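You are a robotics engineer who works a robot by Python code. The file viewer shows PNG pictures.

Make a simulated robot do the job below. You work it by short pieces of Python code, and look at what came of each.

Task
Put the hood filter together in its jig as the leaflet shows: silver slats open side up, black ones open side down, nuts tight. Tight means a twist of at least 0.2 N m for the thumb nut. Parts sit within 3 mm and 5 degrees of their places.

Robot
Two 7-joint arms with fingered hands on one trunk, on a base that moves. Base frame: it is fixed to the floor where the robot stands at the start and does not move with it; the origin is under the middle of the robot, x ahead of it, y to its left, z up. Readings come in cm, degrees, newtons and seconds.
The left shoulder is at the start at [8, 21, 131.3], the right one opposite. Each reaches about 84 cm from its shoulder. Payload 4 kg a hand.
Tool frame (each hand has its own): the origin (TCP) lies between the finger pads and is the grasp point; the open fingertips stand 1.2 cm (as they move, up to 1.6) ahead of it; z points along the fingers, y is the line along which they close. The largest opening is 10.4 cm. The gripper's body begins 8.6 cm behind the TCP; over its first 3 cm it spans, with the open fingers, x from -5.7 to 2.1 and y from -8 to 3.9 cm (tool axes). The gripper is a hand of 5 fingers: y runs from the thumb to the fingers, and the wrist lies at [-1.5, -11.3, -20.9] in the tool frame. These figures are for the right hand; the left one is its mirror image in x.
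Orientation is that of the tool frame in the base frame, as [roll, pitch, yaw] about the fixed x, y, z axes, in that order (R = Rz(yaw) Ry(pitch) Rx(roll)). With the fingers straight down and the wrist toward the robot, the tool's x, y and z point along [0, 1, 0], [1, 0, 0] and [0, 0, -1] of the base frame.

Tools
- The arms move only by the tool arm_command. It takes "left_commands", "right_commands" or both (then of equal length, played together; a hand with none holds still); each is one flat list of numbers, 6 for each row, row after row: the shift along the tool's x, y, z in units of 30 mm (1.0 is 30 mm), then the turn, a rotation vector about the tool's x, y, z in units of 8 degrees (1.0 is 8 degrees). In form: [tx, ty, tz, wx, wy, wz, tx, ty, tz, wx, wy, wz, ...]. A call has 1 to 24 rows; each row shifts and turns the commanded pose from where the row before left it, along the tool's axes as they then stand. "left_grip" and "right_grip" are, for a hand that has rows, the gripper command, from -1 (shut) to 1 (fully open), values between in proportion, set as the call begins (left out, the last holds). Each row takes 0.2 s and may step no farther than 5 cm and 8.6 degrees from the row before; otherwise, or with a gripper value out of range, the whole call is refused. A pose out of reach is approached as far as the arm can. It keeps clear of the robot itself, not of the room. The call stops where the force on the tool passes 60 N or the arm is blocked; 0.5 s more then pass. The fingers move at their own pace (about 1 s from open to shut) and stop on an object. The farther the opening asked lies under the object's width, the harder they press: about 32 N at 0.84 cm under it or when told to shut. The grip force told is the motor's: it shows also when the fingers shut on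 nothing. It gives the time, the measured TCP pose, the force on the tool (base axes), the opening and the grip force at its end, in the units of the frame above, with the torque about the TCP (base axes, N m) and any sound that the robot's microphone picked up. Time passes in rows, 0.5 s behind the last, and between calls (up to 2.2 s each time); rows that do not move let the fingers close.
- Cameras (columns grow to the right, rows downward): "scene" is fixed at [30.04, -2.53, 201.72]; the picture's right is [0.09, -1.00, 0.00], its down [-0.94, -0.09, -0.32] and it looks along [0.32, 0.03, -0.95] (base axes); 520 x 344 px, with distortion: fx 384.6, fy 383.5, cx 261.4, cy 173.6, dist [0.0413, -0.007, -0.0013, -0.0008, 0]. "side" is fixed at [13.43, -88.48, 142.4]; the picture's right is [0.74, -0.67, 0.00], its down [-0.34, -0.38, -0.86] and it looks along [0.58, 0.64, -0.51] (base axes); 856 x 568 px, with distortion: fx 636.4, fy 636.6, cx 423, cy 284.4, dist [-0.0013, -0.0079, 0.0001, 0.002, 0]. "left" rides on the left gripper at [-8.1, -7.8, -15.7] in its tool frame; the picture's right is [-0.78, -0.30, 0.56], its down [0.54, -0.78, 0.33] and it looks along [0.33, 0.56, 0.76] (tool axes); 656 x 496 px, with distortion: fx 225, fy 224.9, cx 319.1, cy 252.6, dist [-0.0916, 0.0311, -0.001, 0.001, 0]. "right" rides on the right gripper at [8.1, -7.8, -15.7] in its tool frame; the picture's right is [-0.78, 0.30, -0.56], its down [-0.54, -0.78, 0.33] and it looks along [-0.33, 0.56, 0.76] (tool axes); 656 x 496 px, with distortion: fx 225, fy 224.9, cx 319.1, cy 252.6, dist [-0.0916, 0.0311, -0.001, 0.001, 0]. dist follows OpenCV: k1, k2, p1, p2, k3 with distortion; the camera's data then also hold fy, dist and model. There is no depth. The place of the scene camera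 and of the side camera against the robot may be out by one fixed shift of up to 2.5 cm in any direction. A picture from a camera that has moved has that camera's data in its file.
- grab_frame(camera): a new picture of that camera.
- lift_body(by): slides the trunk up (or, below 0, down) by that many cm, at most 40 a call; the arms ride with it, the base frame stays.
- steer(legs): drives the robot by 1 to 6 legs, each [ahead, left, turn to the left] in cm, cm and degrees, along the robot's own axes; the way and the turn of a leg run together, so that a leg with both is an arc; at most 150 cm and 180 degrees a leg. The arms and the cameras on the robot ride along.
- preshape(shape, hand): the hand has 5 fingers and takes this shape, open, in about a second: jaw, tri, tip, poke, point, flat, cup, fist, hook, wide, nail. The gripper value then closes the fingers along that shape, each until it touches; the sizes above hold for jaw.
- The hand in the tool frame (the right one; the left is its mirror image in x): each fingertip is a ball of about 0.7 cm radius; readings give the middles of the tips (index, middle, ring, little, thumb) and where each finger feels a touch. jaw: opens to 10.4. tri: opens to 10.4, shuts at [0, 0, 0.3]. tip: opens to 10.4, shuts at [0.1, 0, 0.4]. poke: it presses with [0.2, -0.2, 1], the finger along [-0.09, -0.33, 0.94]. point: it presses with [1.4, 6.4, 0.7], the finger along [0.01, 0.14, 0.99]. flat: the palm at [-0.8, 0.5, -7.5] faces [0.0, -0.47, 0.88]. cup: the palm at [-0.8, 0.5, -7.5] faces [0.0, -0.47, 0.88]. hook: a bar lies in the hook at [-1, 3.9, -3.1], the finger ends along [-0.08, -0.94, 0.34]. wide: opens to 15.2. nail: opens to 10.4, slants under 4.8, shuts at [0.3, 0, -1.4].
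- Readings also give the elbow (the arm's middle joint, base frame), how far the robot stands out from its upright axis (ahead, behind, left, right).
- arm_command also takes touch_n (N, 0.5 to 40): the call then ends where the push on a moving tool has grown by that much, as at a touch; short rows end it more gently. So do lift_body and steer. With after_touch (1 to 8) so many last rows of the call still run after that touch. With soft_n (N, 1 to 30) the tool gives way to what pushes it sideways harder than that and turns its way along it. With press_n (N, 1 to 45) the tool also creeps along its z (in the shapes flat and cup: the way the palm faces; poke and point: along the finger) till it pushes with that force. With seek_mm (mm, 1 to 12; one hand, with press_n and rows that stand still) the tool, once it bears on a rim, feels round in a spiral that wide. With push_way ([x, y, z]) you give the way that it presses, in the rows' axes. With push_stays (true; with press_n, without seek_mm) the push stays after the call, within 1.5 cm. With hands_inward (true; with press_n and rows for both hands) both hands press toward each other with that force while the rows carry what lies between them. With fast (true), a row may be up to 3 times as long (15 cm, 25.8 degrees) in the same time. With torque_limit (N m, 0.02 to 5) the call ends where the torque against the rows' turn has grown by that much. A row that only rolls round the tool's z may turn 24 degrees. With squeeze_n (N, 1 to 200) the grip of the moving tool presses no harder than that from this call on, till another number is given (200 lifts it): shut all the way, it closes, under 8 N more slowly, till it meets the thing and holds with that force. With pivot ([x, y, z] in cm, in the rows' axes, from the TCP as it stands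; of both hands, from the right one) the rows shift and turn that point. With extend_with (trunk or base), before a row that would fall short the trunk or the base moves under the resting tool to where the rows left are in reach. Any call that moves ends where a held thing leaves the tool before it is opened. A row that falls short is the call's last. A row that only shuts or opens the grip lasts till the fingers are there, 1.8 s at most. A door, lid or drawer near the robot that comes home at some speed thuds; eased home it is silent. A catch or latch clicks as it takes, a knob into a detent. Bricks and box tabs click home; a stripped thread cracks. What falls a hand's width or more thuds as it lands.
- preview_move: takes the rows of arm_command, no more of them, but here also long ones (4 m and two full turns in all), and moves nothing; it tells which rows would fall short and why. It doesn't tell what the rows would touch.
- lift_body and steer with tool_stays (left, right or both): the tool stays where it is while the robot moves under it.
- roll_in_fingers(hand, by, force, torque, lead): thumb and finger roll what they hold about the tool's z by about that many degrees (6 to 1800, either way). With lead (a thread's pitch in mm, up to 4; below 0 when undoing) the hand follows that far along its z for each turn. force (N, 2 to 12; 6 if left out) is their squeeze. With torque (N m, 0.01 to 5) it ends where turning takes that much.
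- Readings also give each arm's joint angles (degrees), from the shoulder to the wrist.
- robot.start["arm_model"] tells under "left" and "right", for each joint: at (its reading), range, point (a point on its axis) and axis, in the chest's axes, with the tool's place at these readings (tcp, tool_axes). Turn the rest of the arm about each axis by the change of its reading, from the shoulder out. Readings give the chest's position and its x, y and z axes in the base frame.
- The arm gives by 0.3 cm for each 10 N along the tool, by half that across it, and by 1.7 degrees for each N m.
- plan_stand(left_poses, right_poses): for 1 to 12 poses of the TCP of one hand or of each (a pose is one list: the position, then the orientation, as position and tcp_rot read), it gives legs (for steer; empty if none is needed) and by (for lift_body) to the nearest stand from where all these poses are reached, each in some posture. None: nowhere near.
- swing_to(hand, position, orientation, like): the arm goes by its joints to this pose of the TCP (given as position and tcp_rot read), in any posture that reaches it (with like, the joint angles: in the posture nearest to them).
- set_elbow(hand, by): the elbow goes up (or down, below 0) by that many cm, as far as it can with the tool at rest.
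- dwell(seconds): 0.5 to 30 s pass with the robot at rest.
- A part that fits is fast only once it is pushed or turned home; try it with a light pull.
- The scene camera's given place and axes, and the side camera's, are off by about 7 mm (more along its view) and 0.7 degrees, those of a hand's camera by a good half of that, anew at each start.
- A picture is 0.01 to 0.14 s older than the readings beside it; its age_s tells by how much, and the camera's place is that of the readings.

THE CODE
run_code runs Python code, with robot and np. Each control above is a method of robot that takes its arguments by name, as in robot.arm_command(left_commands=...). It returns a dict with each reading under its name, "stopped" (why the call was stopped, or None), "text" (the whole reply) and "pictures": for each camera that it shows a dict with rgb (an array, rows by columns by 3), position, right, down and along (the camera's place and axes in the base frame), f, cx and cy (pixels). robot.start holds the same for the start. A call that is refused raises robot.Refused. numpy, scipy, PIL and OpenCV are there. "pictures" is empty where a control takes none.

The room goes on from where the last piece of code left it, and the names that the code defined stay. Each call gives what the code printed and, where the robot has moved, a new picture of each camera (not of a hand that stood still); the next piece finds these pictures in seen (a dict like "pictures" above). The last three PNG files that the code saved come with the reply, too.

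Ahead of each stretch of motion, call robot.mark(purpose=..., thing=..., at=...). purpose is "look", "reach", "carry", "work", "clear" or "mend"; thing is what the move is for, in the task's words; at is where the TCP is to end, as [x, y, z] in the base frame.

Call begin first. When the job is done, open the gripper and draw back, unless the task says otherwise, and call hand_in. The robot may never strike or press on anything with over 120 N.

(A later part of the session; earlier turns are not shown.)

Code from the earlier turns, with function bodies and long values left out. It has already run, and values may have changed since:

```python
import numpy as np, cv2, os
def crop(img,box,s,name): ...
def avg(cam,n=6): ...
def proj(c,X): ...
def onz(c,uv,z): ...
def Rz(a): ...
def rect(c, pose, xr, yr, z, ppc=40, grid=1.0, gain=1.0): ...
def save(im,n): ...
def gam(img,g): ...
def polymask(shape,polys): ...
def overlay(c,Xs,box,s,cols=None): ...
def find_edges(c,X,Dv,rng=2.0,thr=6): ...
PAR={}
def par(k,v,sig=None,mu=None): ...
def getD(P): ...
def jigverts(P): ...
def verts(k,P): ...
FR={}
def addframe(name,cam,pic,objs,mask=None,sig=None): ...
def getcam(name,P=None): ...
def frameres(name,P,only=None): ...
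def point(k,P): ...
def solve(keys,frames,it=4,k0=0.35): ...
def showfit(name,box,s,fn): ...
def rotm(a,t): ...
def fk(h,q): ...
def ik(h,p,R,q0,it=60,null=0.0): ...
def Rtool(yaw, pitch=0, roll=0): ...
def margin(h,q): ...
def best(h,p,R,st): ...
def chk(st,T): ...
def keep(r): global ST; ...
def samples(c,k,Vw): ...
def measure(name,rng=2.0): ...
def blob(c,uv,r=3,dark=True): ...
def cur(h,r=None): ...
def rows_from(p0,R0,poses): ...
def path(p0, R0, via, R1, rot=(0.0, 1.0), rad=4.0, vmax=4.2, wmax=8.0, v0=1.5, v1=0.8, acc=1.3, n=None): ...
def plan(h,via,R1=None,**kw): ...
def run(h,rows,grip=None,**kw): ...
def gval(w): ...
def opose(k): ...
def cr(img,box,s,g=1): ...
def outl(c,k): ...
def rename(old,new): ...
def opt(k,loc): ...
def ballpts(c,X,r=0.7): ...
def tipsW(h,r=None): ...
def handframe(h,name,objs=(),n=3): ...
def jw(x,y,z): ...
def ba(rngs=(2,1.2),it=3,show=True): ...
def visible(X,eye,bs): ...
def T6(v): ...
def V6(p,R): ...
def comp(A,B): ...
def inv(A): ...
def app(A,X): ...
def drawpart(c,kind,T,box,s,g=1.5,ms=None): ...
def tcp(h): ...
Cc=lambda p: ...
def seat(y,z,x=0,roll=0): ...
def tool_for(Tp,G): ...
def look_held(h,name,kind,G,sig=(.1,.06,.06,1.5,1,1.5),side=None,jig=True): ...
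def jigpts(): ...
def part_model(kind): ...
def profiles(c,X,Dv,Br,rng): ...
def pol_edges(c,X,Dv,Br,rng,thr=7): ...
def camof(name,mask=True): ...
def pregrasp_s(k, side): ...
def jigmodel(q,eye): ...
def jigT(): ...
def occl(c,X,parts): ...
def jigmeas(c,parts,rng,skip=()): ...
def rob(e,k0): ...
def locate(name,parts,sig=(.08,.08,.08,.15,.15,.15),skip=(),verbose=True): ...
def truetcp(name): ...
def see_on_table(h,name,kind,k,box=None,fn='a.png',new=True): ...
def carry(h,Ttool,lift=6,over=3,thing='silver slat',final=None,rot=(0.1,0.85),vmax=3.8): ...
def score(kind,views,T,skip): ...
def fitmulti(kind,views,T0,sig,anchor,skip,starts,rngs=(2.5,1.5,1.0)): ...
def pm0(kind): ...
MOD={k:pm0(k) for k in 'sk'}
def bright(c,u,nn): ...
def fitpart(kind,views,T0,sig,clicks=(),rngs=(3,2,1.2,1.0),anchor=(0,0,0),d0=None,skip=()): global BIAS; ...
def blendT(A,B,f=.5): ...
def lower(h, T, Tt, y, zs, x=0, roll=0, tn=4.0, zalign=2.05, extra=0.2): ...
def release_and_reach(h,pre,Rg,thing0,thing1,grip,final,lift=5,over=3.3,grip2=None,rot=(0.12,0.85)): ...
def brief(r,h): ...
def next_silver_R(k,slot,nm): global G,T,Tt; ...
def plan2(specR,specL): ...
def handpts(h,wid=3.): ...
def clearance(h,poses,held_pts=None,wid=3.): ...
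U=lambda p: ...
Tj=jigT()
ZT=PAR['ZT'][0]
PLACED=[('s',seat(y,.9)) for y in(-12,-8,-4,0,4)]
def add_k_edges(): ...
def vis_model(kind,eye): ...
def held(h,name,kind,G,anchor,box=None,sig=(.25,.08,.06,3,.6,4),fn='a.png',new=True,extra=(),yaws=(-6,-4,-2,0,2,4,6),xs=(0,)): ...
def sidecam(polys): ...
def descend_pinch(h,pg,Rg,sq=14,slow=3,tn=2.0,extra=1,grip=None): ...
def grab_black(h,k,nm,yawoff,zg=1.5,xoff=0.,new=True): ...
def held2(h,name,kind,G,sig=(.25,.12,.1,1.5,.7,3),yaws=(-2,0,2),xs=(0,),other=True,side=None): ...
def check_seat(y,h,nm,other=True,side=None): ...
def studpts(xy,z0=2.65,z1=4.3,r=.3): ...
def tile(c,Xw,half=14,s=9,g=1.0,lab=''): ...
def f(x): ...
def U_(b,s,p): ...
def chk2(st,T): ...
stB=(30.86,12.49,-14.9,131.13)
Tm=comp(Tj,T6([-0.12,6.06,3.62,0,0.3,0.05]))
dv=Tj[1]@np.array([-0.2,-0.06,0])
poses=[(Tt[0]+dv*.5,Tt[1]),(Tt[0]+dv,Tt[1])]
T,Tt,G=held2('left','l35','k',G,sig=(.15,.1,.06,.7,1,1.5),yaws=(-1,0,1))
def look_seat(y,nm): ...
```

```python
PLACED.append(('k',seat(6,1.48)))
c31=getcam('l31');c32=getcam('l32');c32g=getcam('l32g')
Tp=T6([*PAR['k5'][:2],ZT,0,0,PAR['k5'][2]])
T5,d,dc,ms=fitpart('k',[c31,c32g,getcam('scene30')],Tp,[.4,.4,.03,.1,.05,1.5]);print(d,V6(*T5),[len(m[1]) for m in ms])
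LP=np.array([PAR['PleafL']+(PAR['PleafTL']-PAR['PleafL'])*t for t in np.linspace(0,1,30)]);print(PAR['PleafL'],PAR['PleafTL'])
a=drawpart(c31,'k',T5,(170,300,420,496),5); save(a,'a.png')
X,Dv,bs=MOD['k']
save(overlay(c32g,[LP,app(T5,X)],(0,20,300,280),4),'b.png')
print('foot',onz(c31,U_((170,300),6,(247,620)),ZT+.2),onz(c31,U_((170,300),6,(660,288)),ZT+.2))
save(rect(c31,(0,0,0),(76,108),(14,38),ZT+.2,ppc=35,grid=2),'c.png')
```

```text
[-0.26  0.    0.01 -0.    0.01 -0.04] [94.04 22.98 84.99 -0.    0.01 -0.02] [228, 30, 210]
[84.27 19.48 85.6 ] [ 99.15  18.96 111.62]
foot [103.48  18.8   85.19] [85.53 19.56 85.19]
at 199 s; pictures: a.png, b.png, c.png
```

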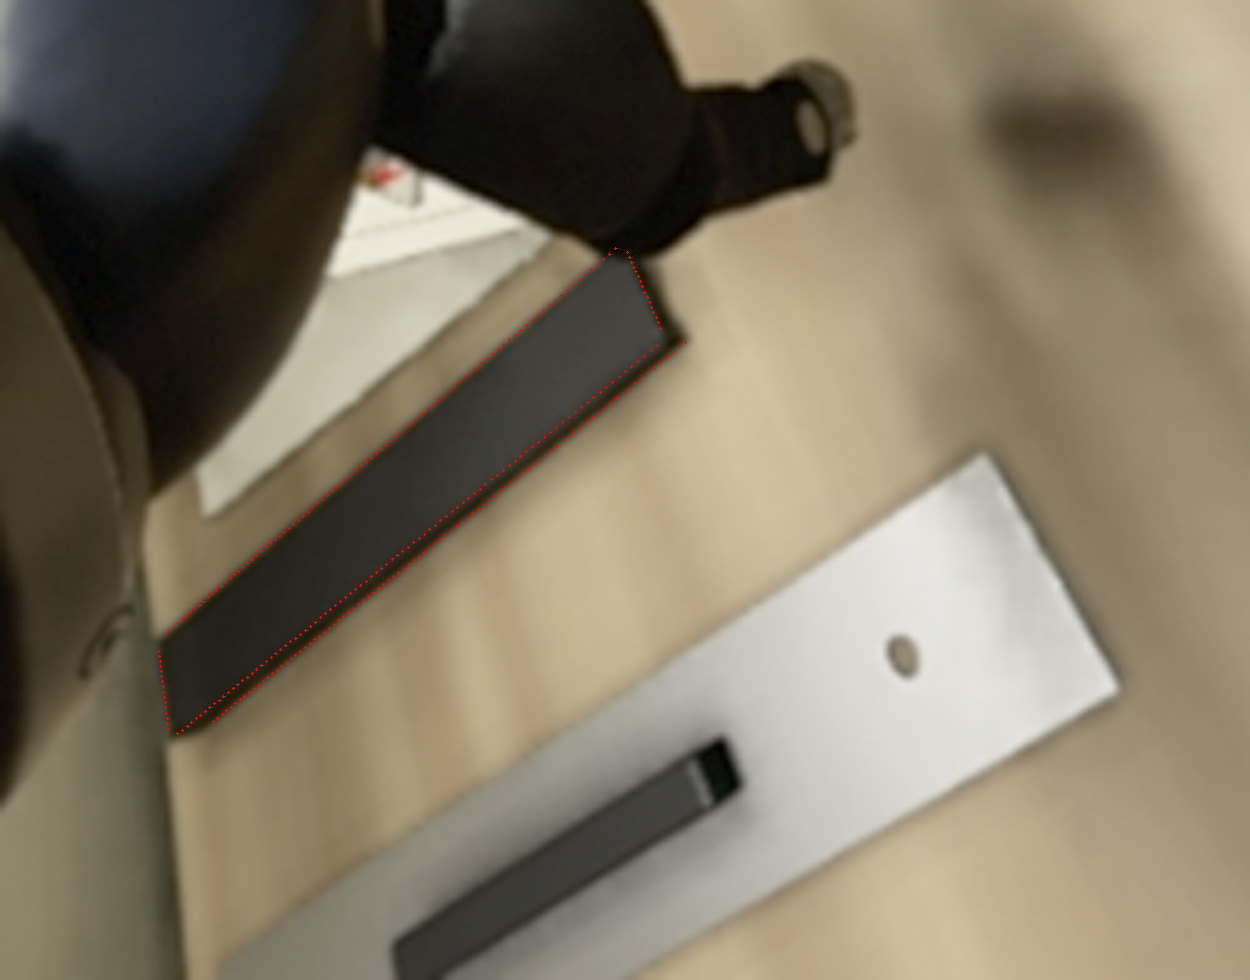

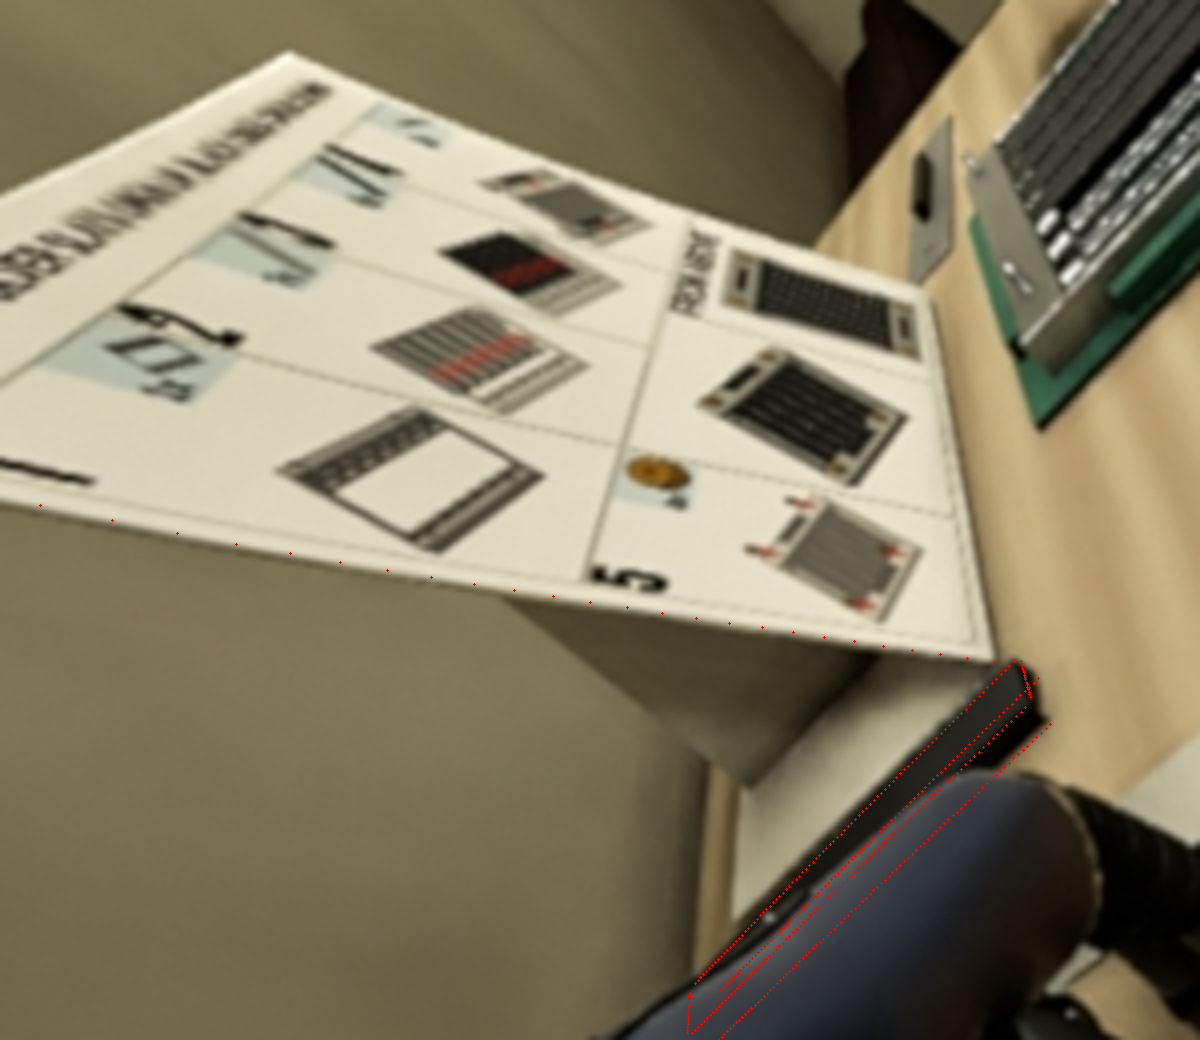

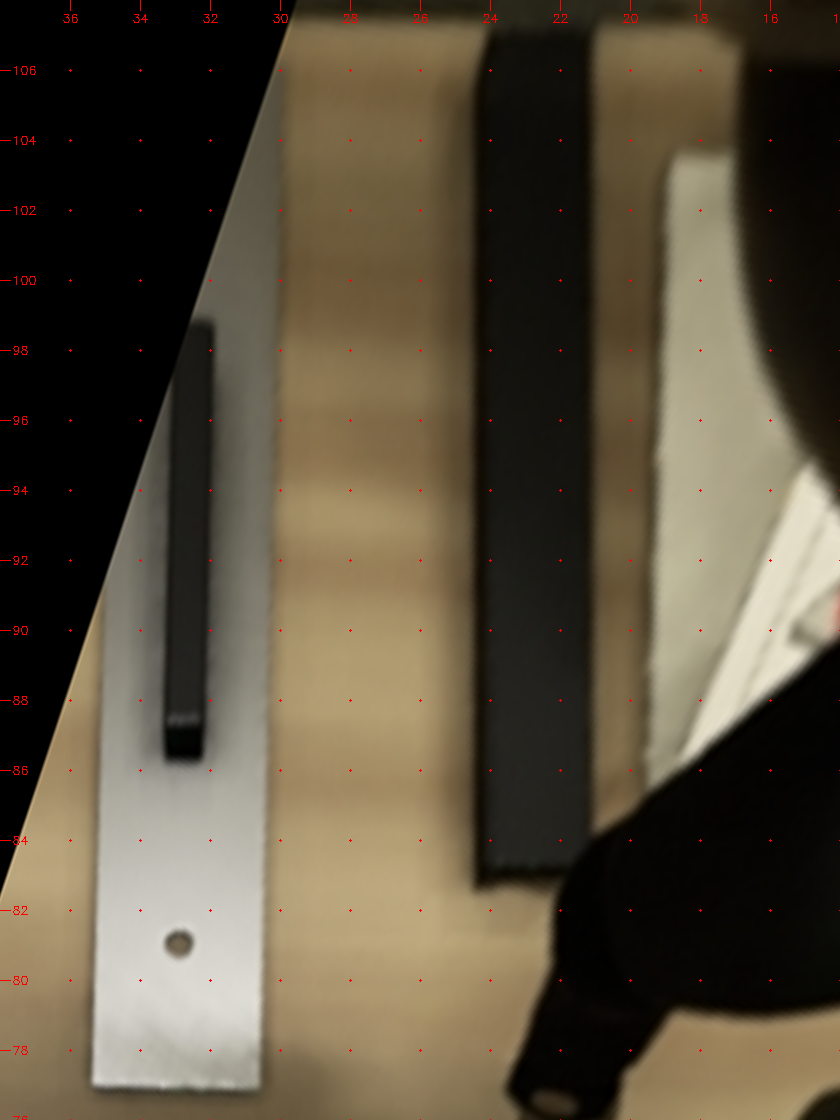

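```python
PAR['k5']=np.array([94.04,22.98,0.0])
def leafpts():
    A_,B_,C_,D_=[PAR[k] for k in('PleafL','PleafR','PleafTL','PleafTR')]
    return np.array([(A_+(B_-A_)*u)*(1-v)+(C_+(D_-C_)*u)*v for u in np.linspace(0,1,100) for v in np.linspace(0,1,80)])
from scipy.spatial import cKDTree
LT=cKDTree(leafpts())
def handpts(h,wid=3.):
    s=1 if h=='right' else -1
    xs=np.linspace(-5.7,2.2,9)
    P=[(x*s,y,z) for x in xs for (y,z) in((-8,-8.6),(3.9,-8.6),(3.9,-10),(-8,-12),(3.9,-11.6),(2.5,-13),(0,-15),(wid/2+3,-4),(wid/2+2.8,-6),(4.2,-7.3),(-wid/2-3.5,-5))]+[(x*s,y,z) for x in(-1.6,0,1.6) for (y,z) in((wid/2+1.4,.5),(-wid/2-1.6,.5),(wid/2+2.3,-1.5),(wid/2+2.7,-2.8))]
    P+=[(8.1*s+a,-7.8+b,-15.7+c_) for a in(-2,2) for b in(-2,2) for c_ in(-3,1.5)]+[(-1.5*s+a,-11.3+b,-20.9+c_) for a in(-4.5,4.5) for b in(-4.5,4.5) for c_ in(-4,4)]
    return np.array(P,float)
p0,R0=cur('left'); pre=np.array([96.5,23.1,88.0])
poses=path(p0,R0,[p0+[0,0,6],np.array([72,28,94.]),np.array([96.5,28,89.5]),pre],Rtool(0),rot=(0.1,.6),rad=[4,10,3.5],v0=.7,v1=.6,vmax=4)
print(len(poses),[clearance('left',[T_],wid=3.4) for T_ in poses]); print(np.array([p for p,R in poses]).round(1))
print(clearance('left',[(np.array([96.5,23,86.3]),Rtool(0))],wid=3.7))
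rows=rows_from(p0,R0,poses)
pv=robot.preview_move(left_commands=rows+[0,0,.55,0,0,0]);print(pv['text'][:600])
chk(stB,[('left','k5',[96.5,23,86.3],0)])
```

```text
19 [np.float64(17.5), np.float64(18.7), np.float64(19.1), np.float64(18.2), np.float64(17.3), np.float64(16.4), np.float64(15.5), np.float64(14.6), np.float64(13.5), np.float64(11.6), np.float64(9.1), np.float64(6.6), np.float64(4.4), np.float64(4.0), np.float64(4.0), np.float64(4.3), np.float64(3.3), np.float64(1.9), np.float64(1.8)]
[[62.4 -3.8 90. ]
 [62.5 -3.5 92.5]
 [63.3 -0.9 94.6]
 [64.4  2.8 94.5]
 [65.5  6.4 94.5]
 [66.6 10.1 94.4]
 [67.7 13.8 94.3]
 [68.8 17.4 94.2]
 [70.1 21.  94.1]
 [72.2 24.2 93.8]
 [75.2 26.5 93.4]
 [78.7 27.7 92.8]
 [82.5 28.  92.1]
 [86.2 28.  91.4]
 [90.  28.  90.7]
 [93.7 28.  90. ]
 [96.2 26.2 89. ]
 [96.5 24.1 88.3]
 [96.5 23.1 88. ]]
2.3
every row is in reach
left fingertips at the last pose, as now bent (base frame): [[95.5, 20.8, 85.9], [97.3, 20.6, 86.0], [98.9, 23.3, 92.9], [100.1, 23.5, 93.4], [96.5, 25.4, 86.0]]
(30.86, 12.49, -14.9, 131.13)
  left k5 (0,) err 0.0 margin 11 [  17.   60.   17.   13.   22.  -79. -105.] [ 69.  31. 115.]
at 199 s; pictures: scene, side
```

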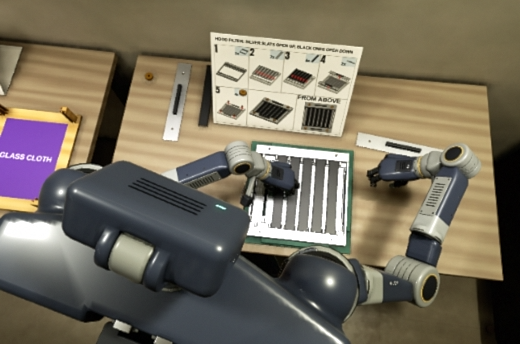

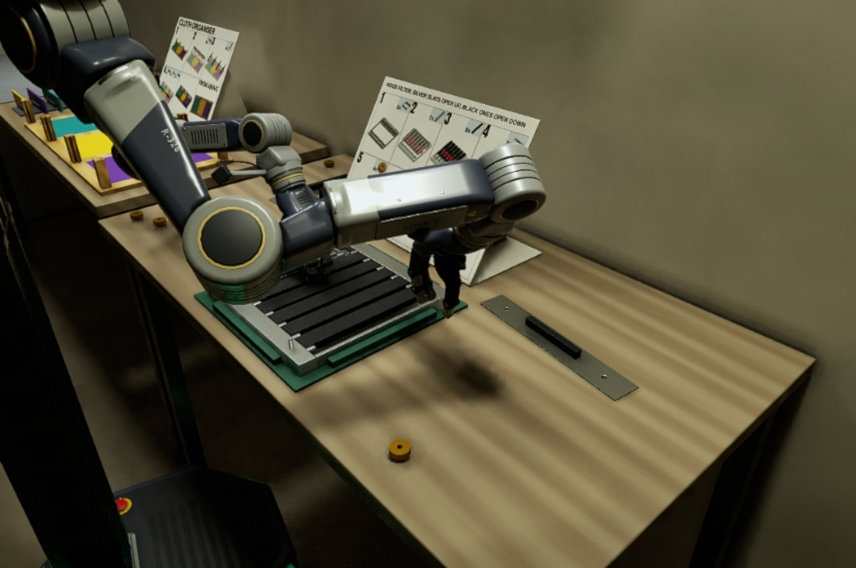

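```python
pre=np.array([96.4,24.3,88.4])
poses=path(p0,R0,[p0+[0,0,6],np.array([72,28,94.]),np.array([96.4,28,90]),pre],Rtool(0),rot=(0.1,.6),rad=[4,10,3.5],v0=.7,v1=.6,vmax=4)
robot.mark(purpose='reach',thing='black slat',at=[96.4,23,86.35])
r=run('left',rows_from(p0,R0,poses));print(ST['chest position'])
T,d,n=see_on_table('left','l37','k','k5',(190,170,490,400),'b.png')
```

```text
t 204.0 left [96.34 24.29 88.23] [180.0, 0.0, -0.2] F [0.5, 0.2, 0.7] w 3.14 gf 0.0 q [ 29  61 -50  20  82 -77 -98] | stop: 
[30.87, 12.37, 131.24]
seen k5 [ 0.1   0.07  0.   -0.01  0.   -0.02] [94.14 23.05 84.99 -0.01  0.   -0.02] n 126
at 204 s; pictures: scene, left, side, b.png
```

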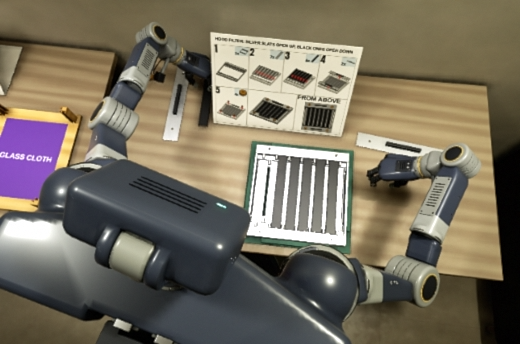

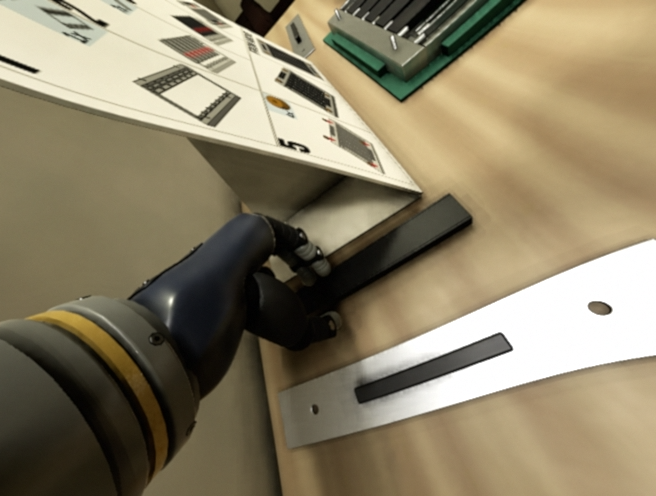

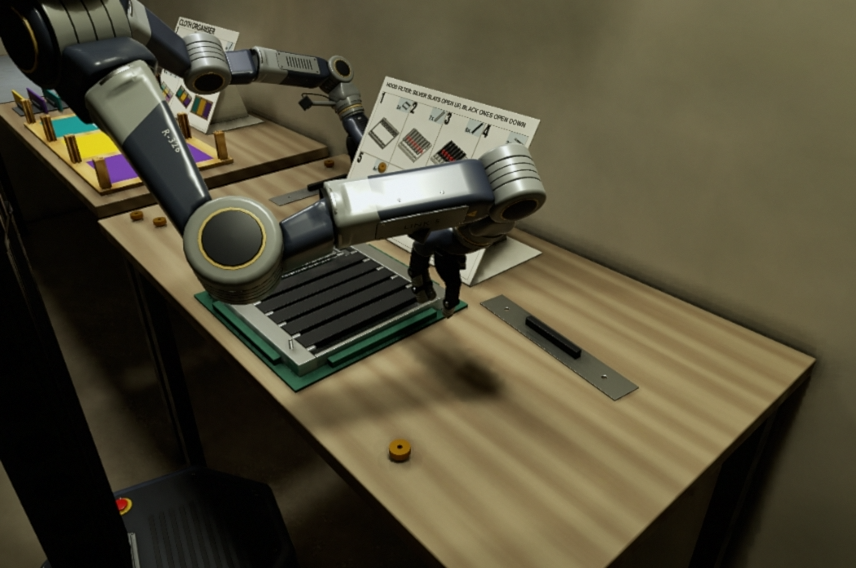

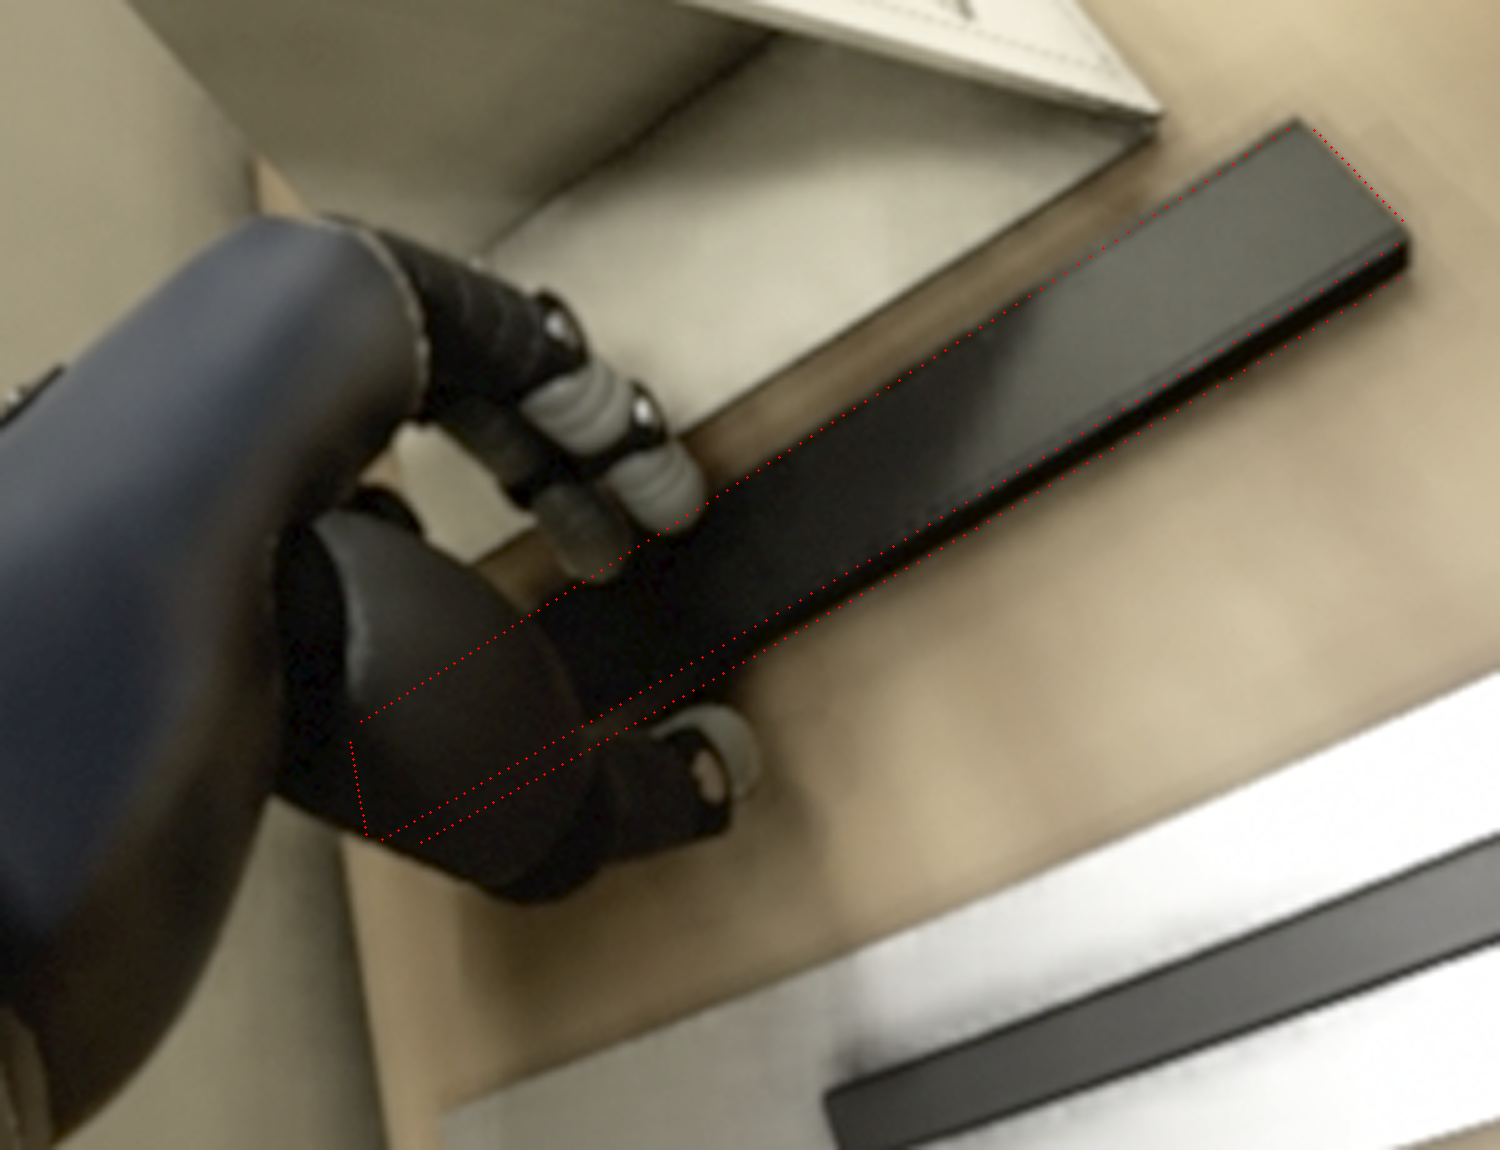

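```python
p0,R0=cur('left'); pg=app(T,[1.6,0.03,1.36]);Rg=Rtool(V6(*T)[5])
zs=[88.05,87.8,87.45,87.0,86.7,86.55,86.45,pg[2]]
poses=[(np.r_[p0[:2]+min(1,(i+1)/2)*(pg[:2]-p0[:2]),z],Rg) for i,z in enumerate(zs)]
r=run('left',rows_from(p0,R0,poses),gval(3.6),touch_n=2.0)
if r['left_position'][2]<pg[2]+0.25:
    r=run('left',[0]*6,-1,squeeze_n=12); print(ST['left_fingertips'])
    c=handframe('left','l37g',[],3)
    T,d,dc,ms=fitpart('k',[c],T,[.2,.2,.03,.1,.05,2]);Gk=comp(inv(cur('left')),T);print('in hand',V6(*Gk))
    Tt_=tool_for(seat(10,3.7),Gk); print(V6(*Tt_))
    p0,R0=cur('left');tgt,Rg=Tt_
    poses=path(p0,R0,[p0+[0,0,1.5],np.array([95.5,27,90]),np.array([70,27,93.5]),tgt+[0,0,3.3],tgt],Rg,rot=(0.3,.85),rad=[1.2,3,8,3],v0=.6,v1=.6,vmax=3.8,acc=.9)
    hp=app(Gk,np.array([[x,y,z] for x in np.linspace(-11.5,11.5,20) for y in(-1.4,1.4) for z in (0,1.2)]))
    print(len(poses),[float(clearance('left',[T_],hp,2.8)) for T_ in poses])
    for T_ in poses: 
        e=app(comp(T_,Gk),np.array([[-11.5,0,0],[11.5,0,0]])); print(e.round(1).tolist())
```

```text
t 206.4 left [95.56 23.   86.59] [180.0, 0.0, -0.2] F [0.5, -0.6, 0.0] w 3.46 gf 0.1 q [ 27  59 -49  20  82 -75 -98] | stop: 
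t 207.3 left [95.51 23.01 86.55] [180.0, 0.0, -0.2] F [0.7, -0.3, -0.4] w 2.48 gf 12.4 q [ 28  59 -49  20  81 -75 -98] | stop: 
      ['left_mean force: [-0.19, -0.19, 0.23]', 'left_touch: [[-0.96, 1.49, 0.34], [0.97, 1.54, 0.4], -, -, [0.05, -1.51, 0.36]]']
[[-0.88, 1.99, 0.32], [0.9, 2.04, 0.42], [2.49, -0.69, -5.8], [3.59, -0.75, -6.44], [0.01, -2.09, 0.36]]
in hand [ -1.4   -0.22   1.56 179.99   0.    -0.18]
[  63.69    0.07   90.25 -179.99    0.     -1.55]
19 [1.1, 1.5, 3.4, 3.3, 3.3, 3.3, 5.0, 6.4, 6.6, 7.2, 8.0, 8.7, 9.3, 10.0, 10.6, 11.2, 11.2, 10.6, 10.3]
[[82.6, 23.4, 86.0], [105.6, 23.4, 86.0]]
[[82.6, 24.8, 87.2], [105.6, 24.8, 87.2]]
[[81.6, 26.9, 88.4], [104.6, 26.8, 88.4]]
[[78.3, 27.2, 89.0], [101.3, 27.2, 89.0]]
[[74.6, 27.2, 89.5], [97.6, 27.2, 89.5]]
[[71.0, 27.2, 90.0], [94.0, 27.2, 90.0]]
[[67.4, 27.2, 90.5], [90.4, 27.2, 90.5]]
[[63.8, 27.2, 91.0], [86.8, 27.1, 91.0]]
[[60.3, 26.4, 91.5], [83.3, 26.2, 91.5]]
[[57.4, 24.2, 91.8], [80.4, 24.0, 91.8]]
[[55.7, 21.0, 91.9], [78.7, 20.7, 91.9]]
[[54.8, 17.5, 92.0], [77.8, 17.1, 92.0]]
[[53.9, 14.0, 92.0], [76.9, 13.5, 92.0]]
[[53.1, 10.5, 92.0], [76.1, 10.0, 92.0]]
[[52.3, 6.9, 92.0], [75.3, 6.4, 92.0]]
[[51.5, 3.6, 92.0], [74.5, 3.1, 92.0]]
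[[51.0, 1.3, 91.2], [74.0, 0.7, 91.2]]
[[50.8, 0.6, 89.6], [73.8, 0.1, 89.6]]
[[50.8, 0.6, 88.7], [73.8, 0.0, 88.7]]
at 207 s; pictures: scene, left, side
```

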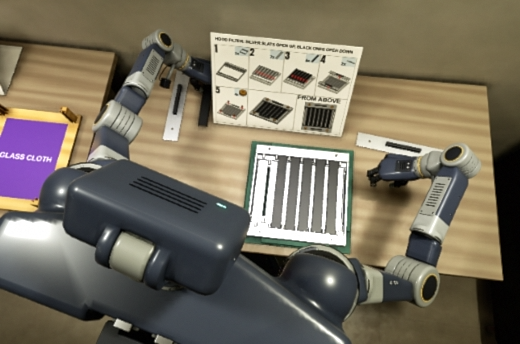

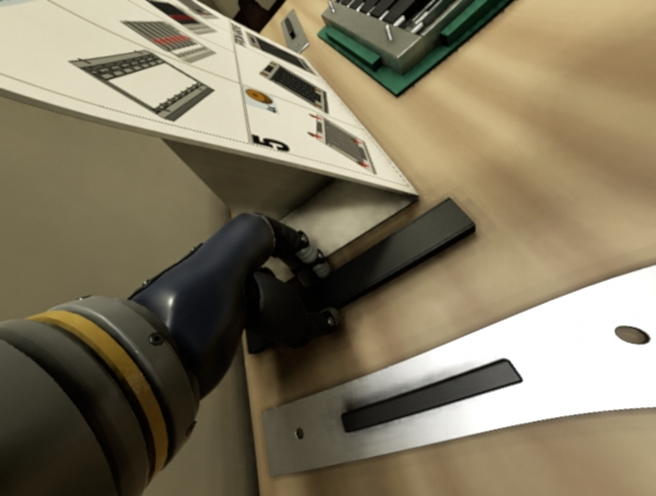

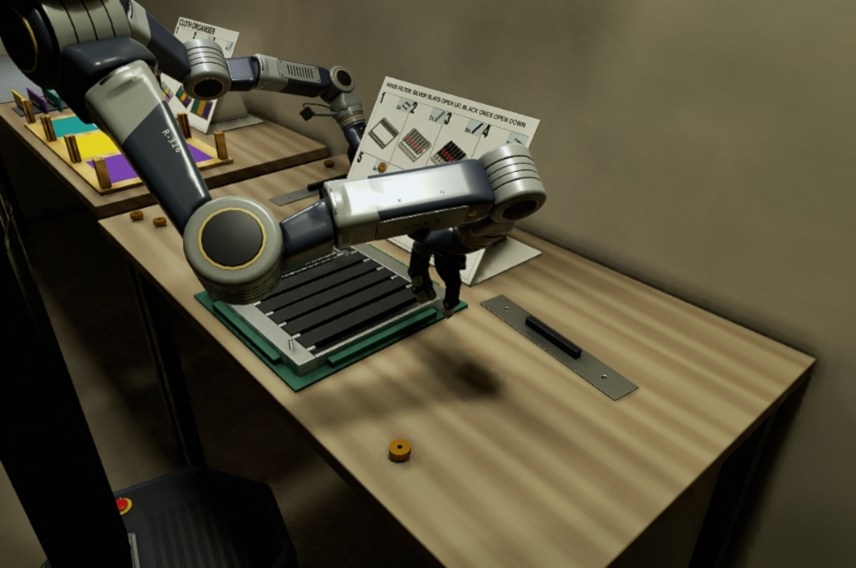

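```python
for nm,uvs in(('l37',[(315,409),(599,308)]),('l37g',[(299,433),(632,335)])):
    c=getcam(nm); im=c['rgb'].astype(float).sum(2); P=[]
    for uv,r_ in zip(uvs,(8,22)):
        u=blob(c,uv,r_); P.append(onz(c,u,ZT+0.12))
    print(nm,FR[nm]['tcp'][0],np.round(P,2).tolist(),np.linalg.norm(P[0]-P[1]),c['t'])
for nm,k in(('l26g','k3'),('l32g','k4'),('l37g','k5')):
    c=getcam(nm); Tp=T6([*PAR[k][:2],ZT,0,0,PAR[k][2]])
    T_,d,dc,ms=fitpart('k',[c],Tp,[.4,.4,.5,.1,.05,2]); print(nm,FR[nm]['tcp'][0][2],V6(*comp(inv(FR[nm]['tcp']),T_)),int((ms[0][4]==10).sum()))
save(np.hstack([rect(getcam(n),PAR['bL'],(-16,16),(-4,4),ZT+0.2,ppc=45,grid=1) for n in('l31','l37','l37g')]),'a.png')
```

```text
l37 [96.34 24.29 88.23] [[102.02, 32.39, 85.11], [80.94, 32.88, 85.11]] 21.08610974784752 [ 87.82  32.48 104.4 ]
Traceback (most recent call last):
  File "code105", line 5, in <module>
    u=blob(c,uv,r_); P.append(onz(c,u,ZT+0.12))
  File "code14", line 5, in blob
    X,Y=np.meshgrid(np.arange(int(x)-r-1,int(x)+r+3),np.arange(int(y)-r-1,int(y)+r+3)); d=np.hypot(X-x,Y-y); p=im[Y,X]
                                                                                                               ~~^^^^^
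IndexError: index 656 is out of bounds for axis 1 with size 656
at 207 s; pictures: none, as the robot has not moved
```

```python
def holepos(c,Xw,Rw=np.eye(3),half=0.9,ppc=50):
    # centre of a dark hole near Xw, in the plane through Xw with axes Rw
    g=np.arange(-half,half,1/ppc); X=np.array(Xw,float)
    for _ in range(3):
        A,B=np.meshgrid(g,g,indexing='ij'); W=X+A[...,None]*Rw[:,0]+B[...,None]*Rw[:,1]
        uv=proj(c,W).astype(np.float32); im=cv2.remap(c['rgb'].astype(np.float32).sum(2),uv[...,0],uv[...,1],cv2.INTER_LINEAR,borderMode=cv2.BORDER_REPLICATE)
        d=np.hypot(A,B); bg=np.median(im[(d>.6)&(d<.85)]); lo=np.median(im[d<.25]); m=((im-bg)/(lo-bg)>.5)&(d<.75)
        X=X+A[m].mean()*Rw[:,0]+B[m].mean()*Rw[:,1]
    return X,2*np.sqrt(m.sum()/np.pi)/ppc
for nm,uvs in(('l37',[(315,409),(599,308)]),('l37g',[(299,433),(632,335)])):
    c=getcam(nm); P=[holepos(c,onz(c,np.array(uv,float),ZT+.15)) for uv in uvs]
    print(nm,FR[nm]['tcp'][0],P,np.linalg.norm(P[0][0]-P[1][0]),c['t'])
for nm,k in(('l26g','k3'),('l32g','k4'),('l37g','k5')):
    c=getcam(nm); Tp=T6([*PAR[k][:2],ZT,0,0,PAR[k][2]])
    T_,d,dc,ms=fitpart('k',[c],Tp,[.4,.4,.5,.1,.05,2]); print(nm,FR[nm]['tcp'][0][2],V6(*comp(inv(FR[nm]['tcp']),T_)),int((ms[0][4]==10).sum()))
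save(np.hstack([rect(getcam(n),PAR['bL'],(-16,16),(-4,4),ZT+0.2,ppc=45,grid=1) for n in('l31','l37','l37g')]),'a.png')
```

```text
l37 [96.34 24.29 88.23] [(array([101.99,  32.38,  85.14]), np.float64(0.7228675599024421)), (array([80.98, 32.86, 85.14]), np.float64(0.8092925440233387))] 21.01940485081535 [ 87.82  32.48 104.4 ]
l37g [95.51 23.01 86.55] [(array([102.06,  32.46,  85.14]), np.float64(0.7484820637019111)), (array([80.94, 32.96, 85.14]), np.float64(0.8251839240583672))] 21.122757696812386 [ 87.1   31.23 102.61]
l26g 86.58 [   0.14   -0.24    1.58 -179.91   -0.      0.62] 23
l32g 86.25 [ -0.16  -0.01   1.22 179.6   -0.29   0.6 ] 21
l37g 86.55 [ -1.4   -0.22   1.56 180.     0.    -0.19] 28
at 207 s; pictures: a.png
```

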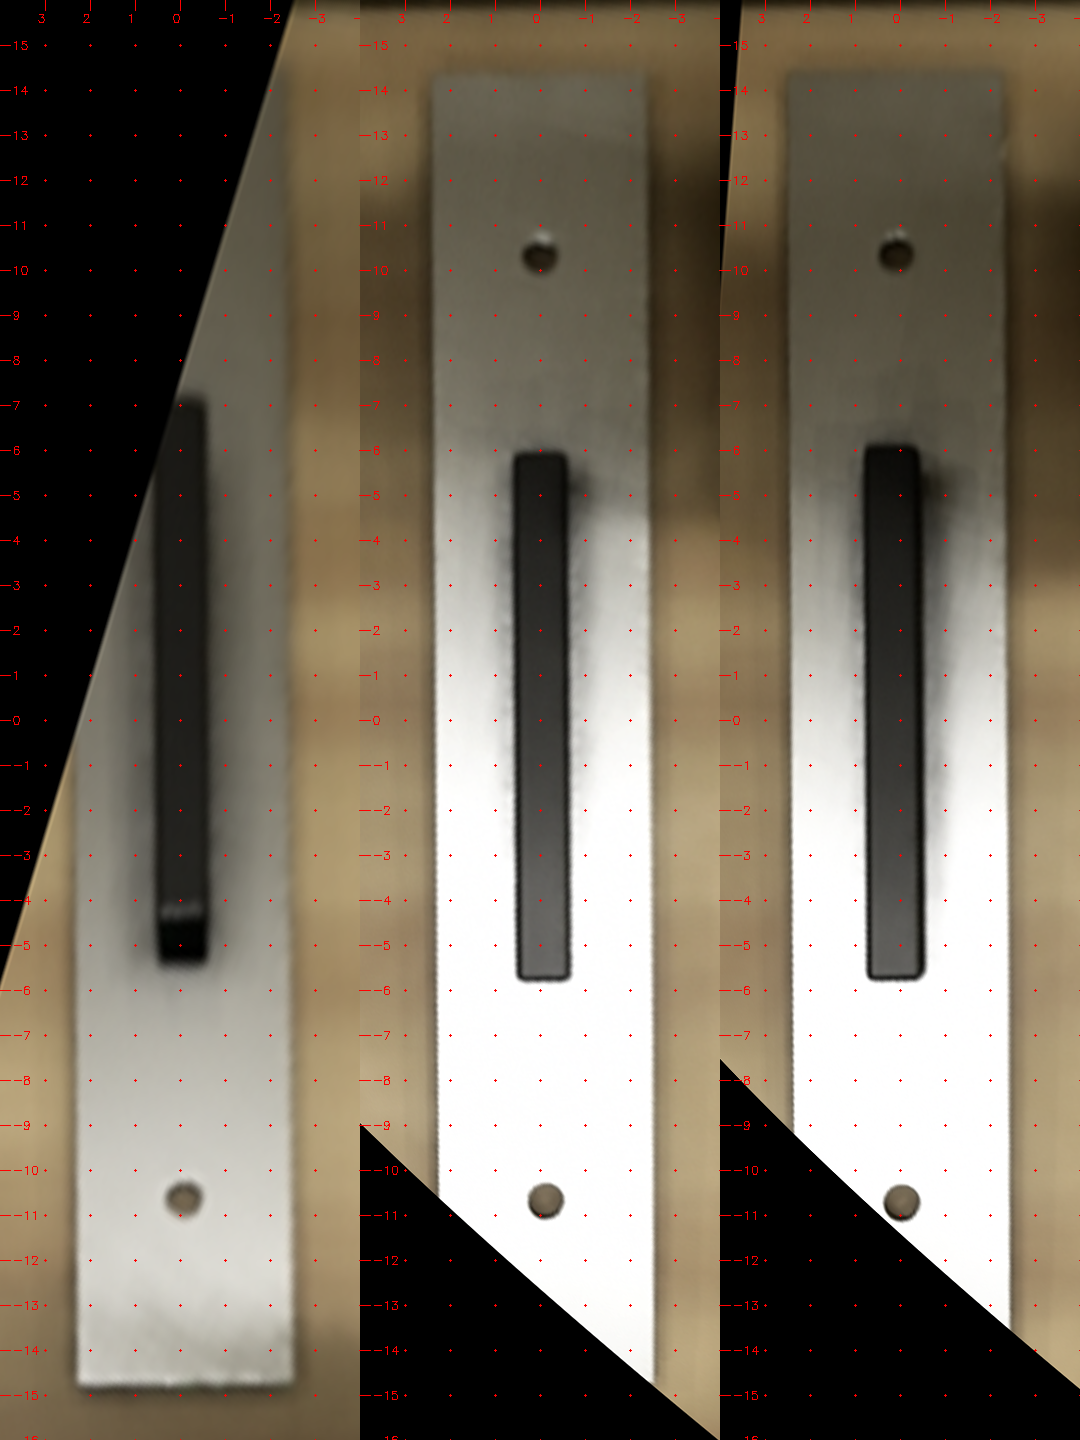

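```python
robot.mark(purpose='reach',thing='black slat',at=[95.5,23,86.3])
r=run('left',[0,0,0,0,0,0, 0,0,.04,0,0,0, 0,0,.04,0,0,0],gval(3.3),touch_n=3)
r=run('left',[0]*6,-1,squeeze_n=12); print(ST['left_fingertips'])
c=handframe('left','l37h',[],3)
T,d,dc,ms=fitpart('k',[c],T,[.2,.2,.03,.1,.05,2]);Gk=comp(inv(cur('left')),T);print('in hand',V6(*Gk))
Tt_=tool_for(seat(10,3.7),Gk); print(V6(*Tt_))
p0,R0=cur('left');tgt,Rg=Tt_
poses=path(p0,R0,[p0+[0,0.4,1.3],np.array([95.5,27,89.8]),np.array([70,27,93.3]),tgt+[0,0,3.3],tgt],Rg,rot=(0.3,.85),rad=[1.1,3,8,3],v0=.6,v1=.6,vmax=3.8,acc=.9)
hp=app(Gk,np.array([[x,y,z] for x in np.linspace(-11.5,11.5,20) for y in(-1.4,1.4) for z in (0,1.2)]))
print(len(poses),[float(clearance('left',[T_],hp,2.8)) for T_ in poses])
```

```text
t 209.0 left [95.79 22.89 86.28] [180.0, -0.1, -0.2] F [0.4, -0.7, 1.8] w 3.27 gf 0.0 q [ 27  59 -49  20  82 -74 -98] | stop: 
      ['left_touch: [-, [1.3, 2.17, 1.18], -, -, -]']
t 209.7 left [95.77 22.88 86.3 ] [180.0, 0.0, -0.2] F [-0.3, -0.6, 0.7] w 2.41 gf 12.2 q [ 27  59 -49  19  82 -74 -98] | stop: 
      ['left_mean force: [0.09, 0.07, 2.36]', 'left_touch: [[-0.87, 1.34, 0.38], [0.9, 1.41, 0.56], -, -, [-0.12, -2.09, 0.56]]']
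[[-0.95, 1.92, 0.42], [0.85, 1.92, 0.41], [2.54, -0.7, -5.62], [3.57, -0.79, -6.17], [0.02, -2.24, 0.41]]
in hand [ -1.58  -0.24   1.34 179.99  -0.01   0.43]
[  63.87    0.05   90.03 -179.99   -0.01   -0.93]
19 [1.5, 1.8, 3.5, 3.3, 3.3, 3.3, 4.9, 6.3, 6.7, 7.3, 8.1, 8.8, 9.4, 10.0, 10.7, 11.2, 11.2, 10.6, 10.3]
at 210 s; pictures: scene, side
```

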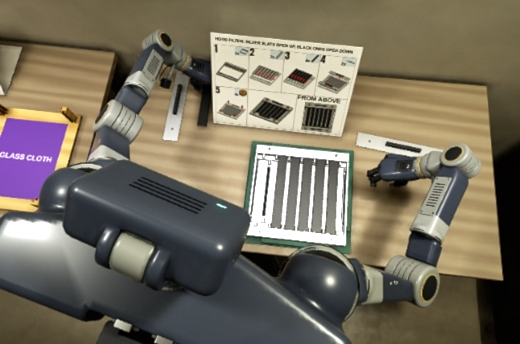

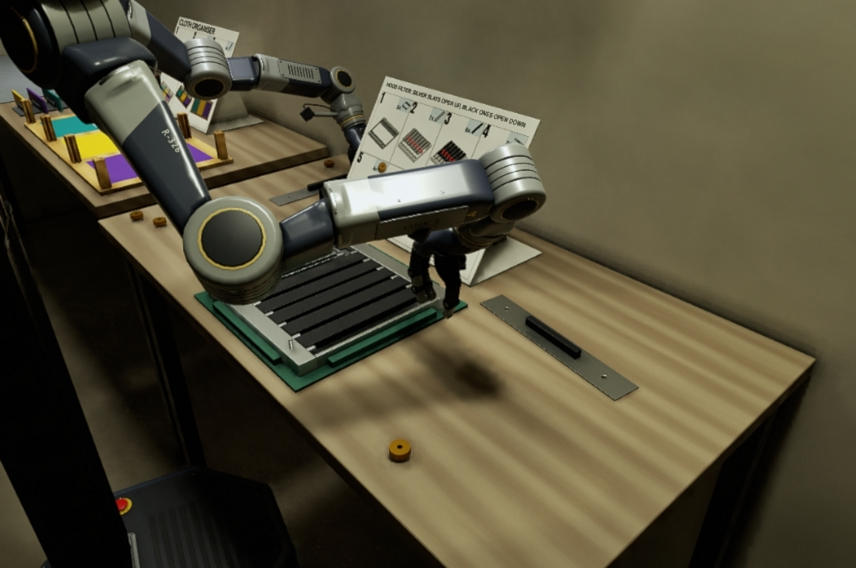

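```python
robot.mark(purpose='carry',thing='black slat',at=[63.8,0.1,88.6])
r=run('left',rows_from(p0,R0,poses))
T,Tt,G=held2('left','l38','k',Gk,sig=(.25,.12,.1,1.5,2,3),yaws=(-3,-2,-1,0,1,2))
```

```text
t 214.1 left [63.73 -0.04 89.76] [180.0, 0.0, -0.6] F [-0.3, 1.0, -1.2] w 2.42 gf 12.0 q [ 40  15 -78 100  36 -72 -35] | stop: 
      ['left_touch: [[-0.83, 1.46, 0.38], [0.92, 1.44, 0.41], -, -, [0.05, -1.67, 0.31]]']
locate l38o [-0.03  0.03 -0.02 -0.03 -0.03 -0.07] n 163 med 0.1
locate l38 [ 0.06 -0.03  0.14 -0.1   0.21  0.12] n 160 med 0.1
  scores [(1885, np.float64(0.3)), (1884, np.float64(0.2)), (1884, np.float64(0.2)), (1881, np.float64(0.2)), (1461, np.float64(-0.8)), (1449, np.float64(-0.8))]
held [ 0.1  -0.13  0.16  1.16 -1.59  0.27] in jig [-0.05  9.76  3.43  1.38 -1.52  0.47] n [141, 224] ends [26, 32] [0.22 0.24 0.17 0.16]
at 214 s; pictures: scene, left, side, a.png, b.png
```

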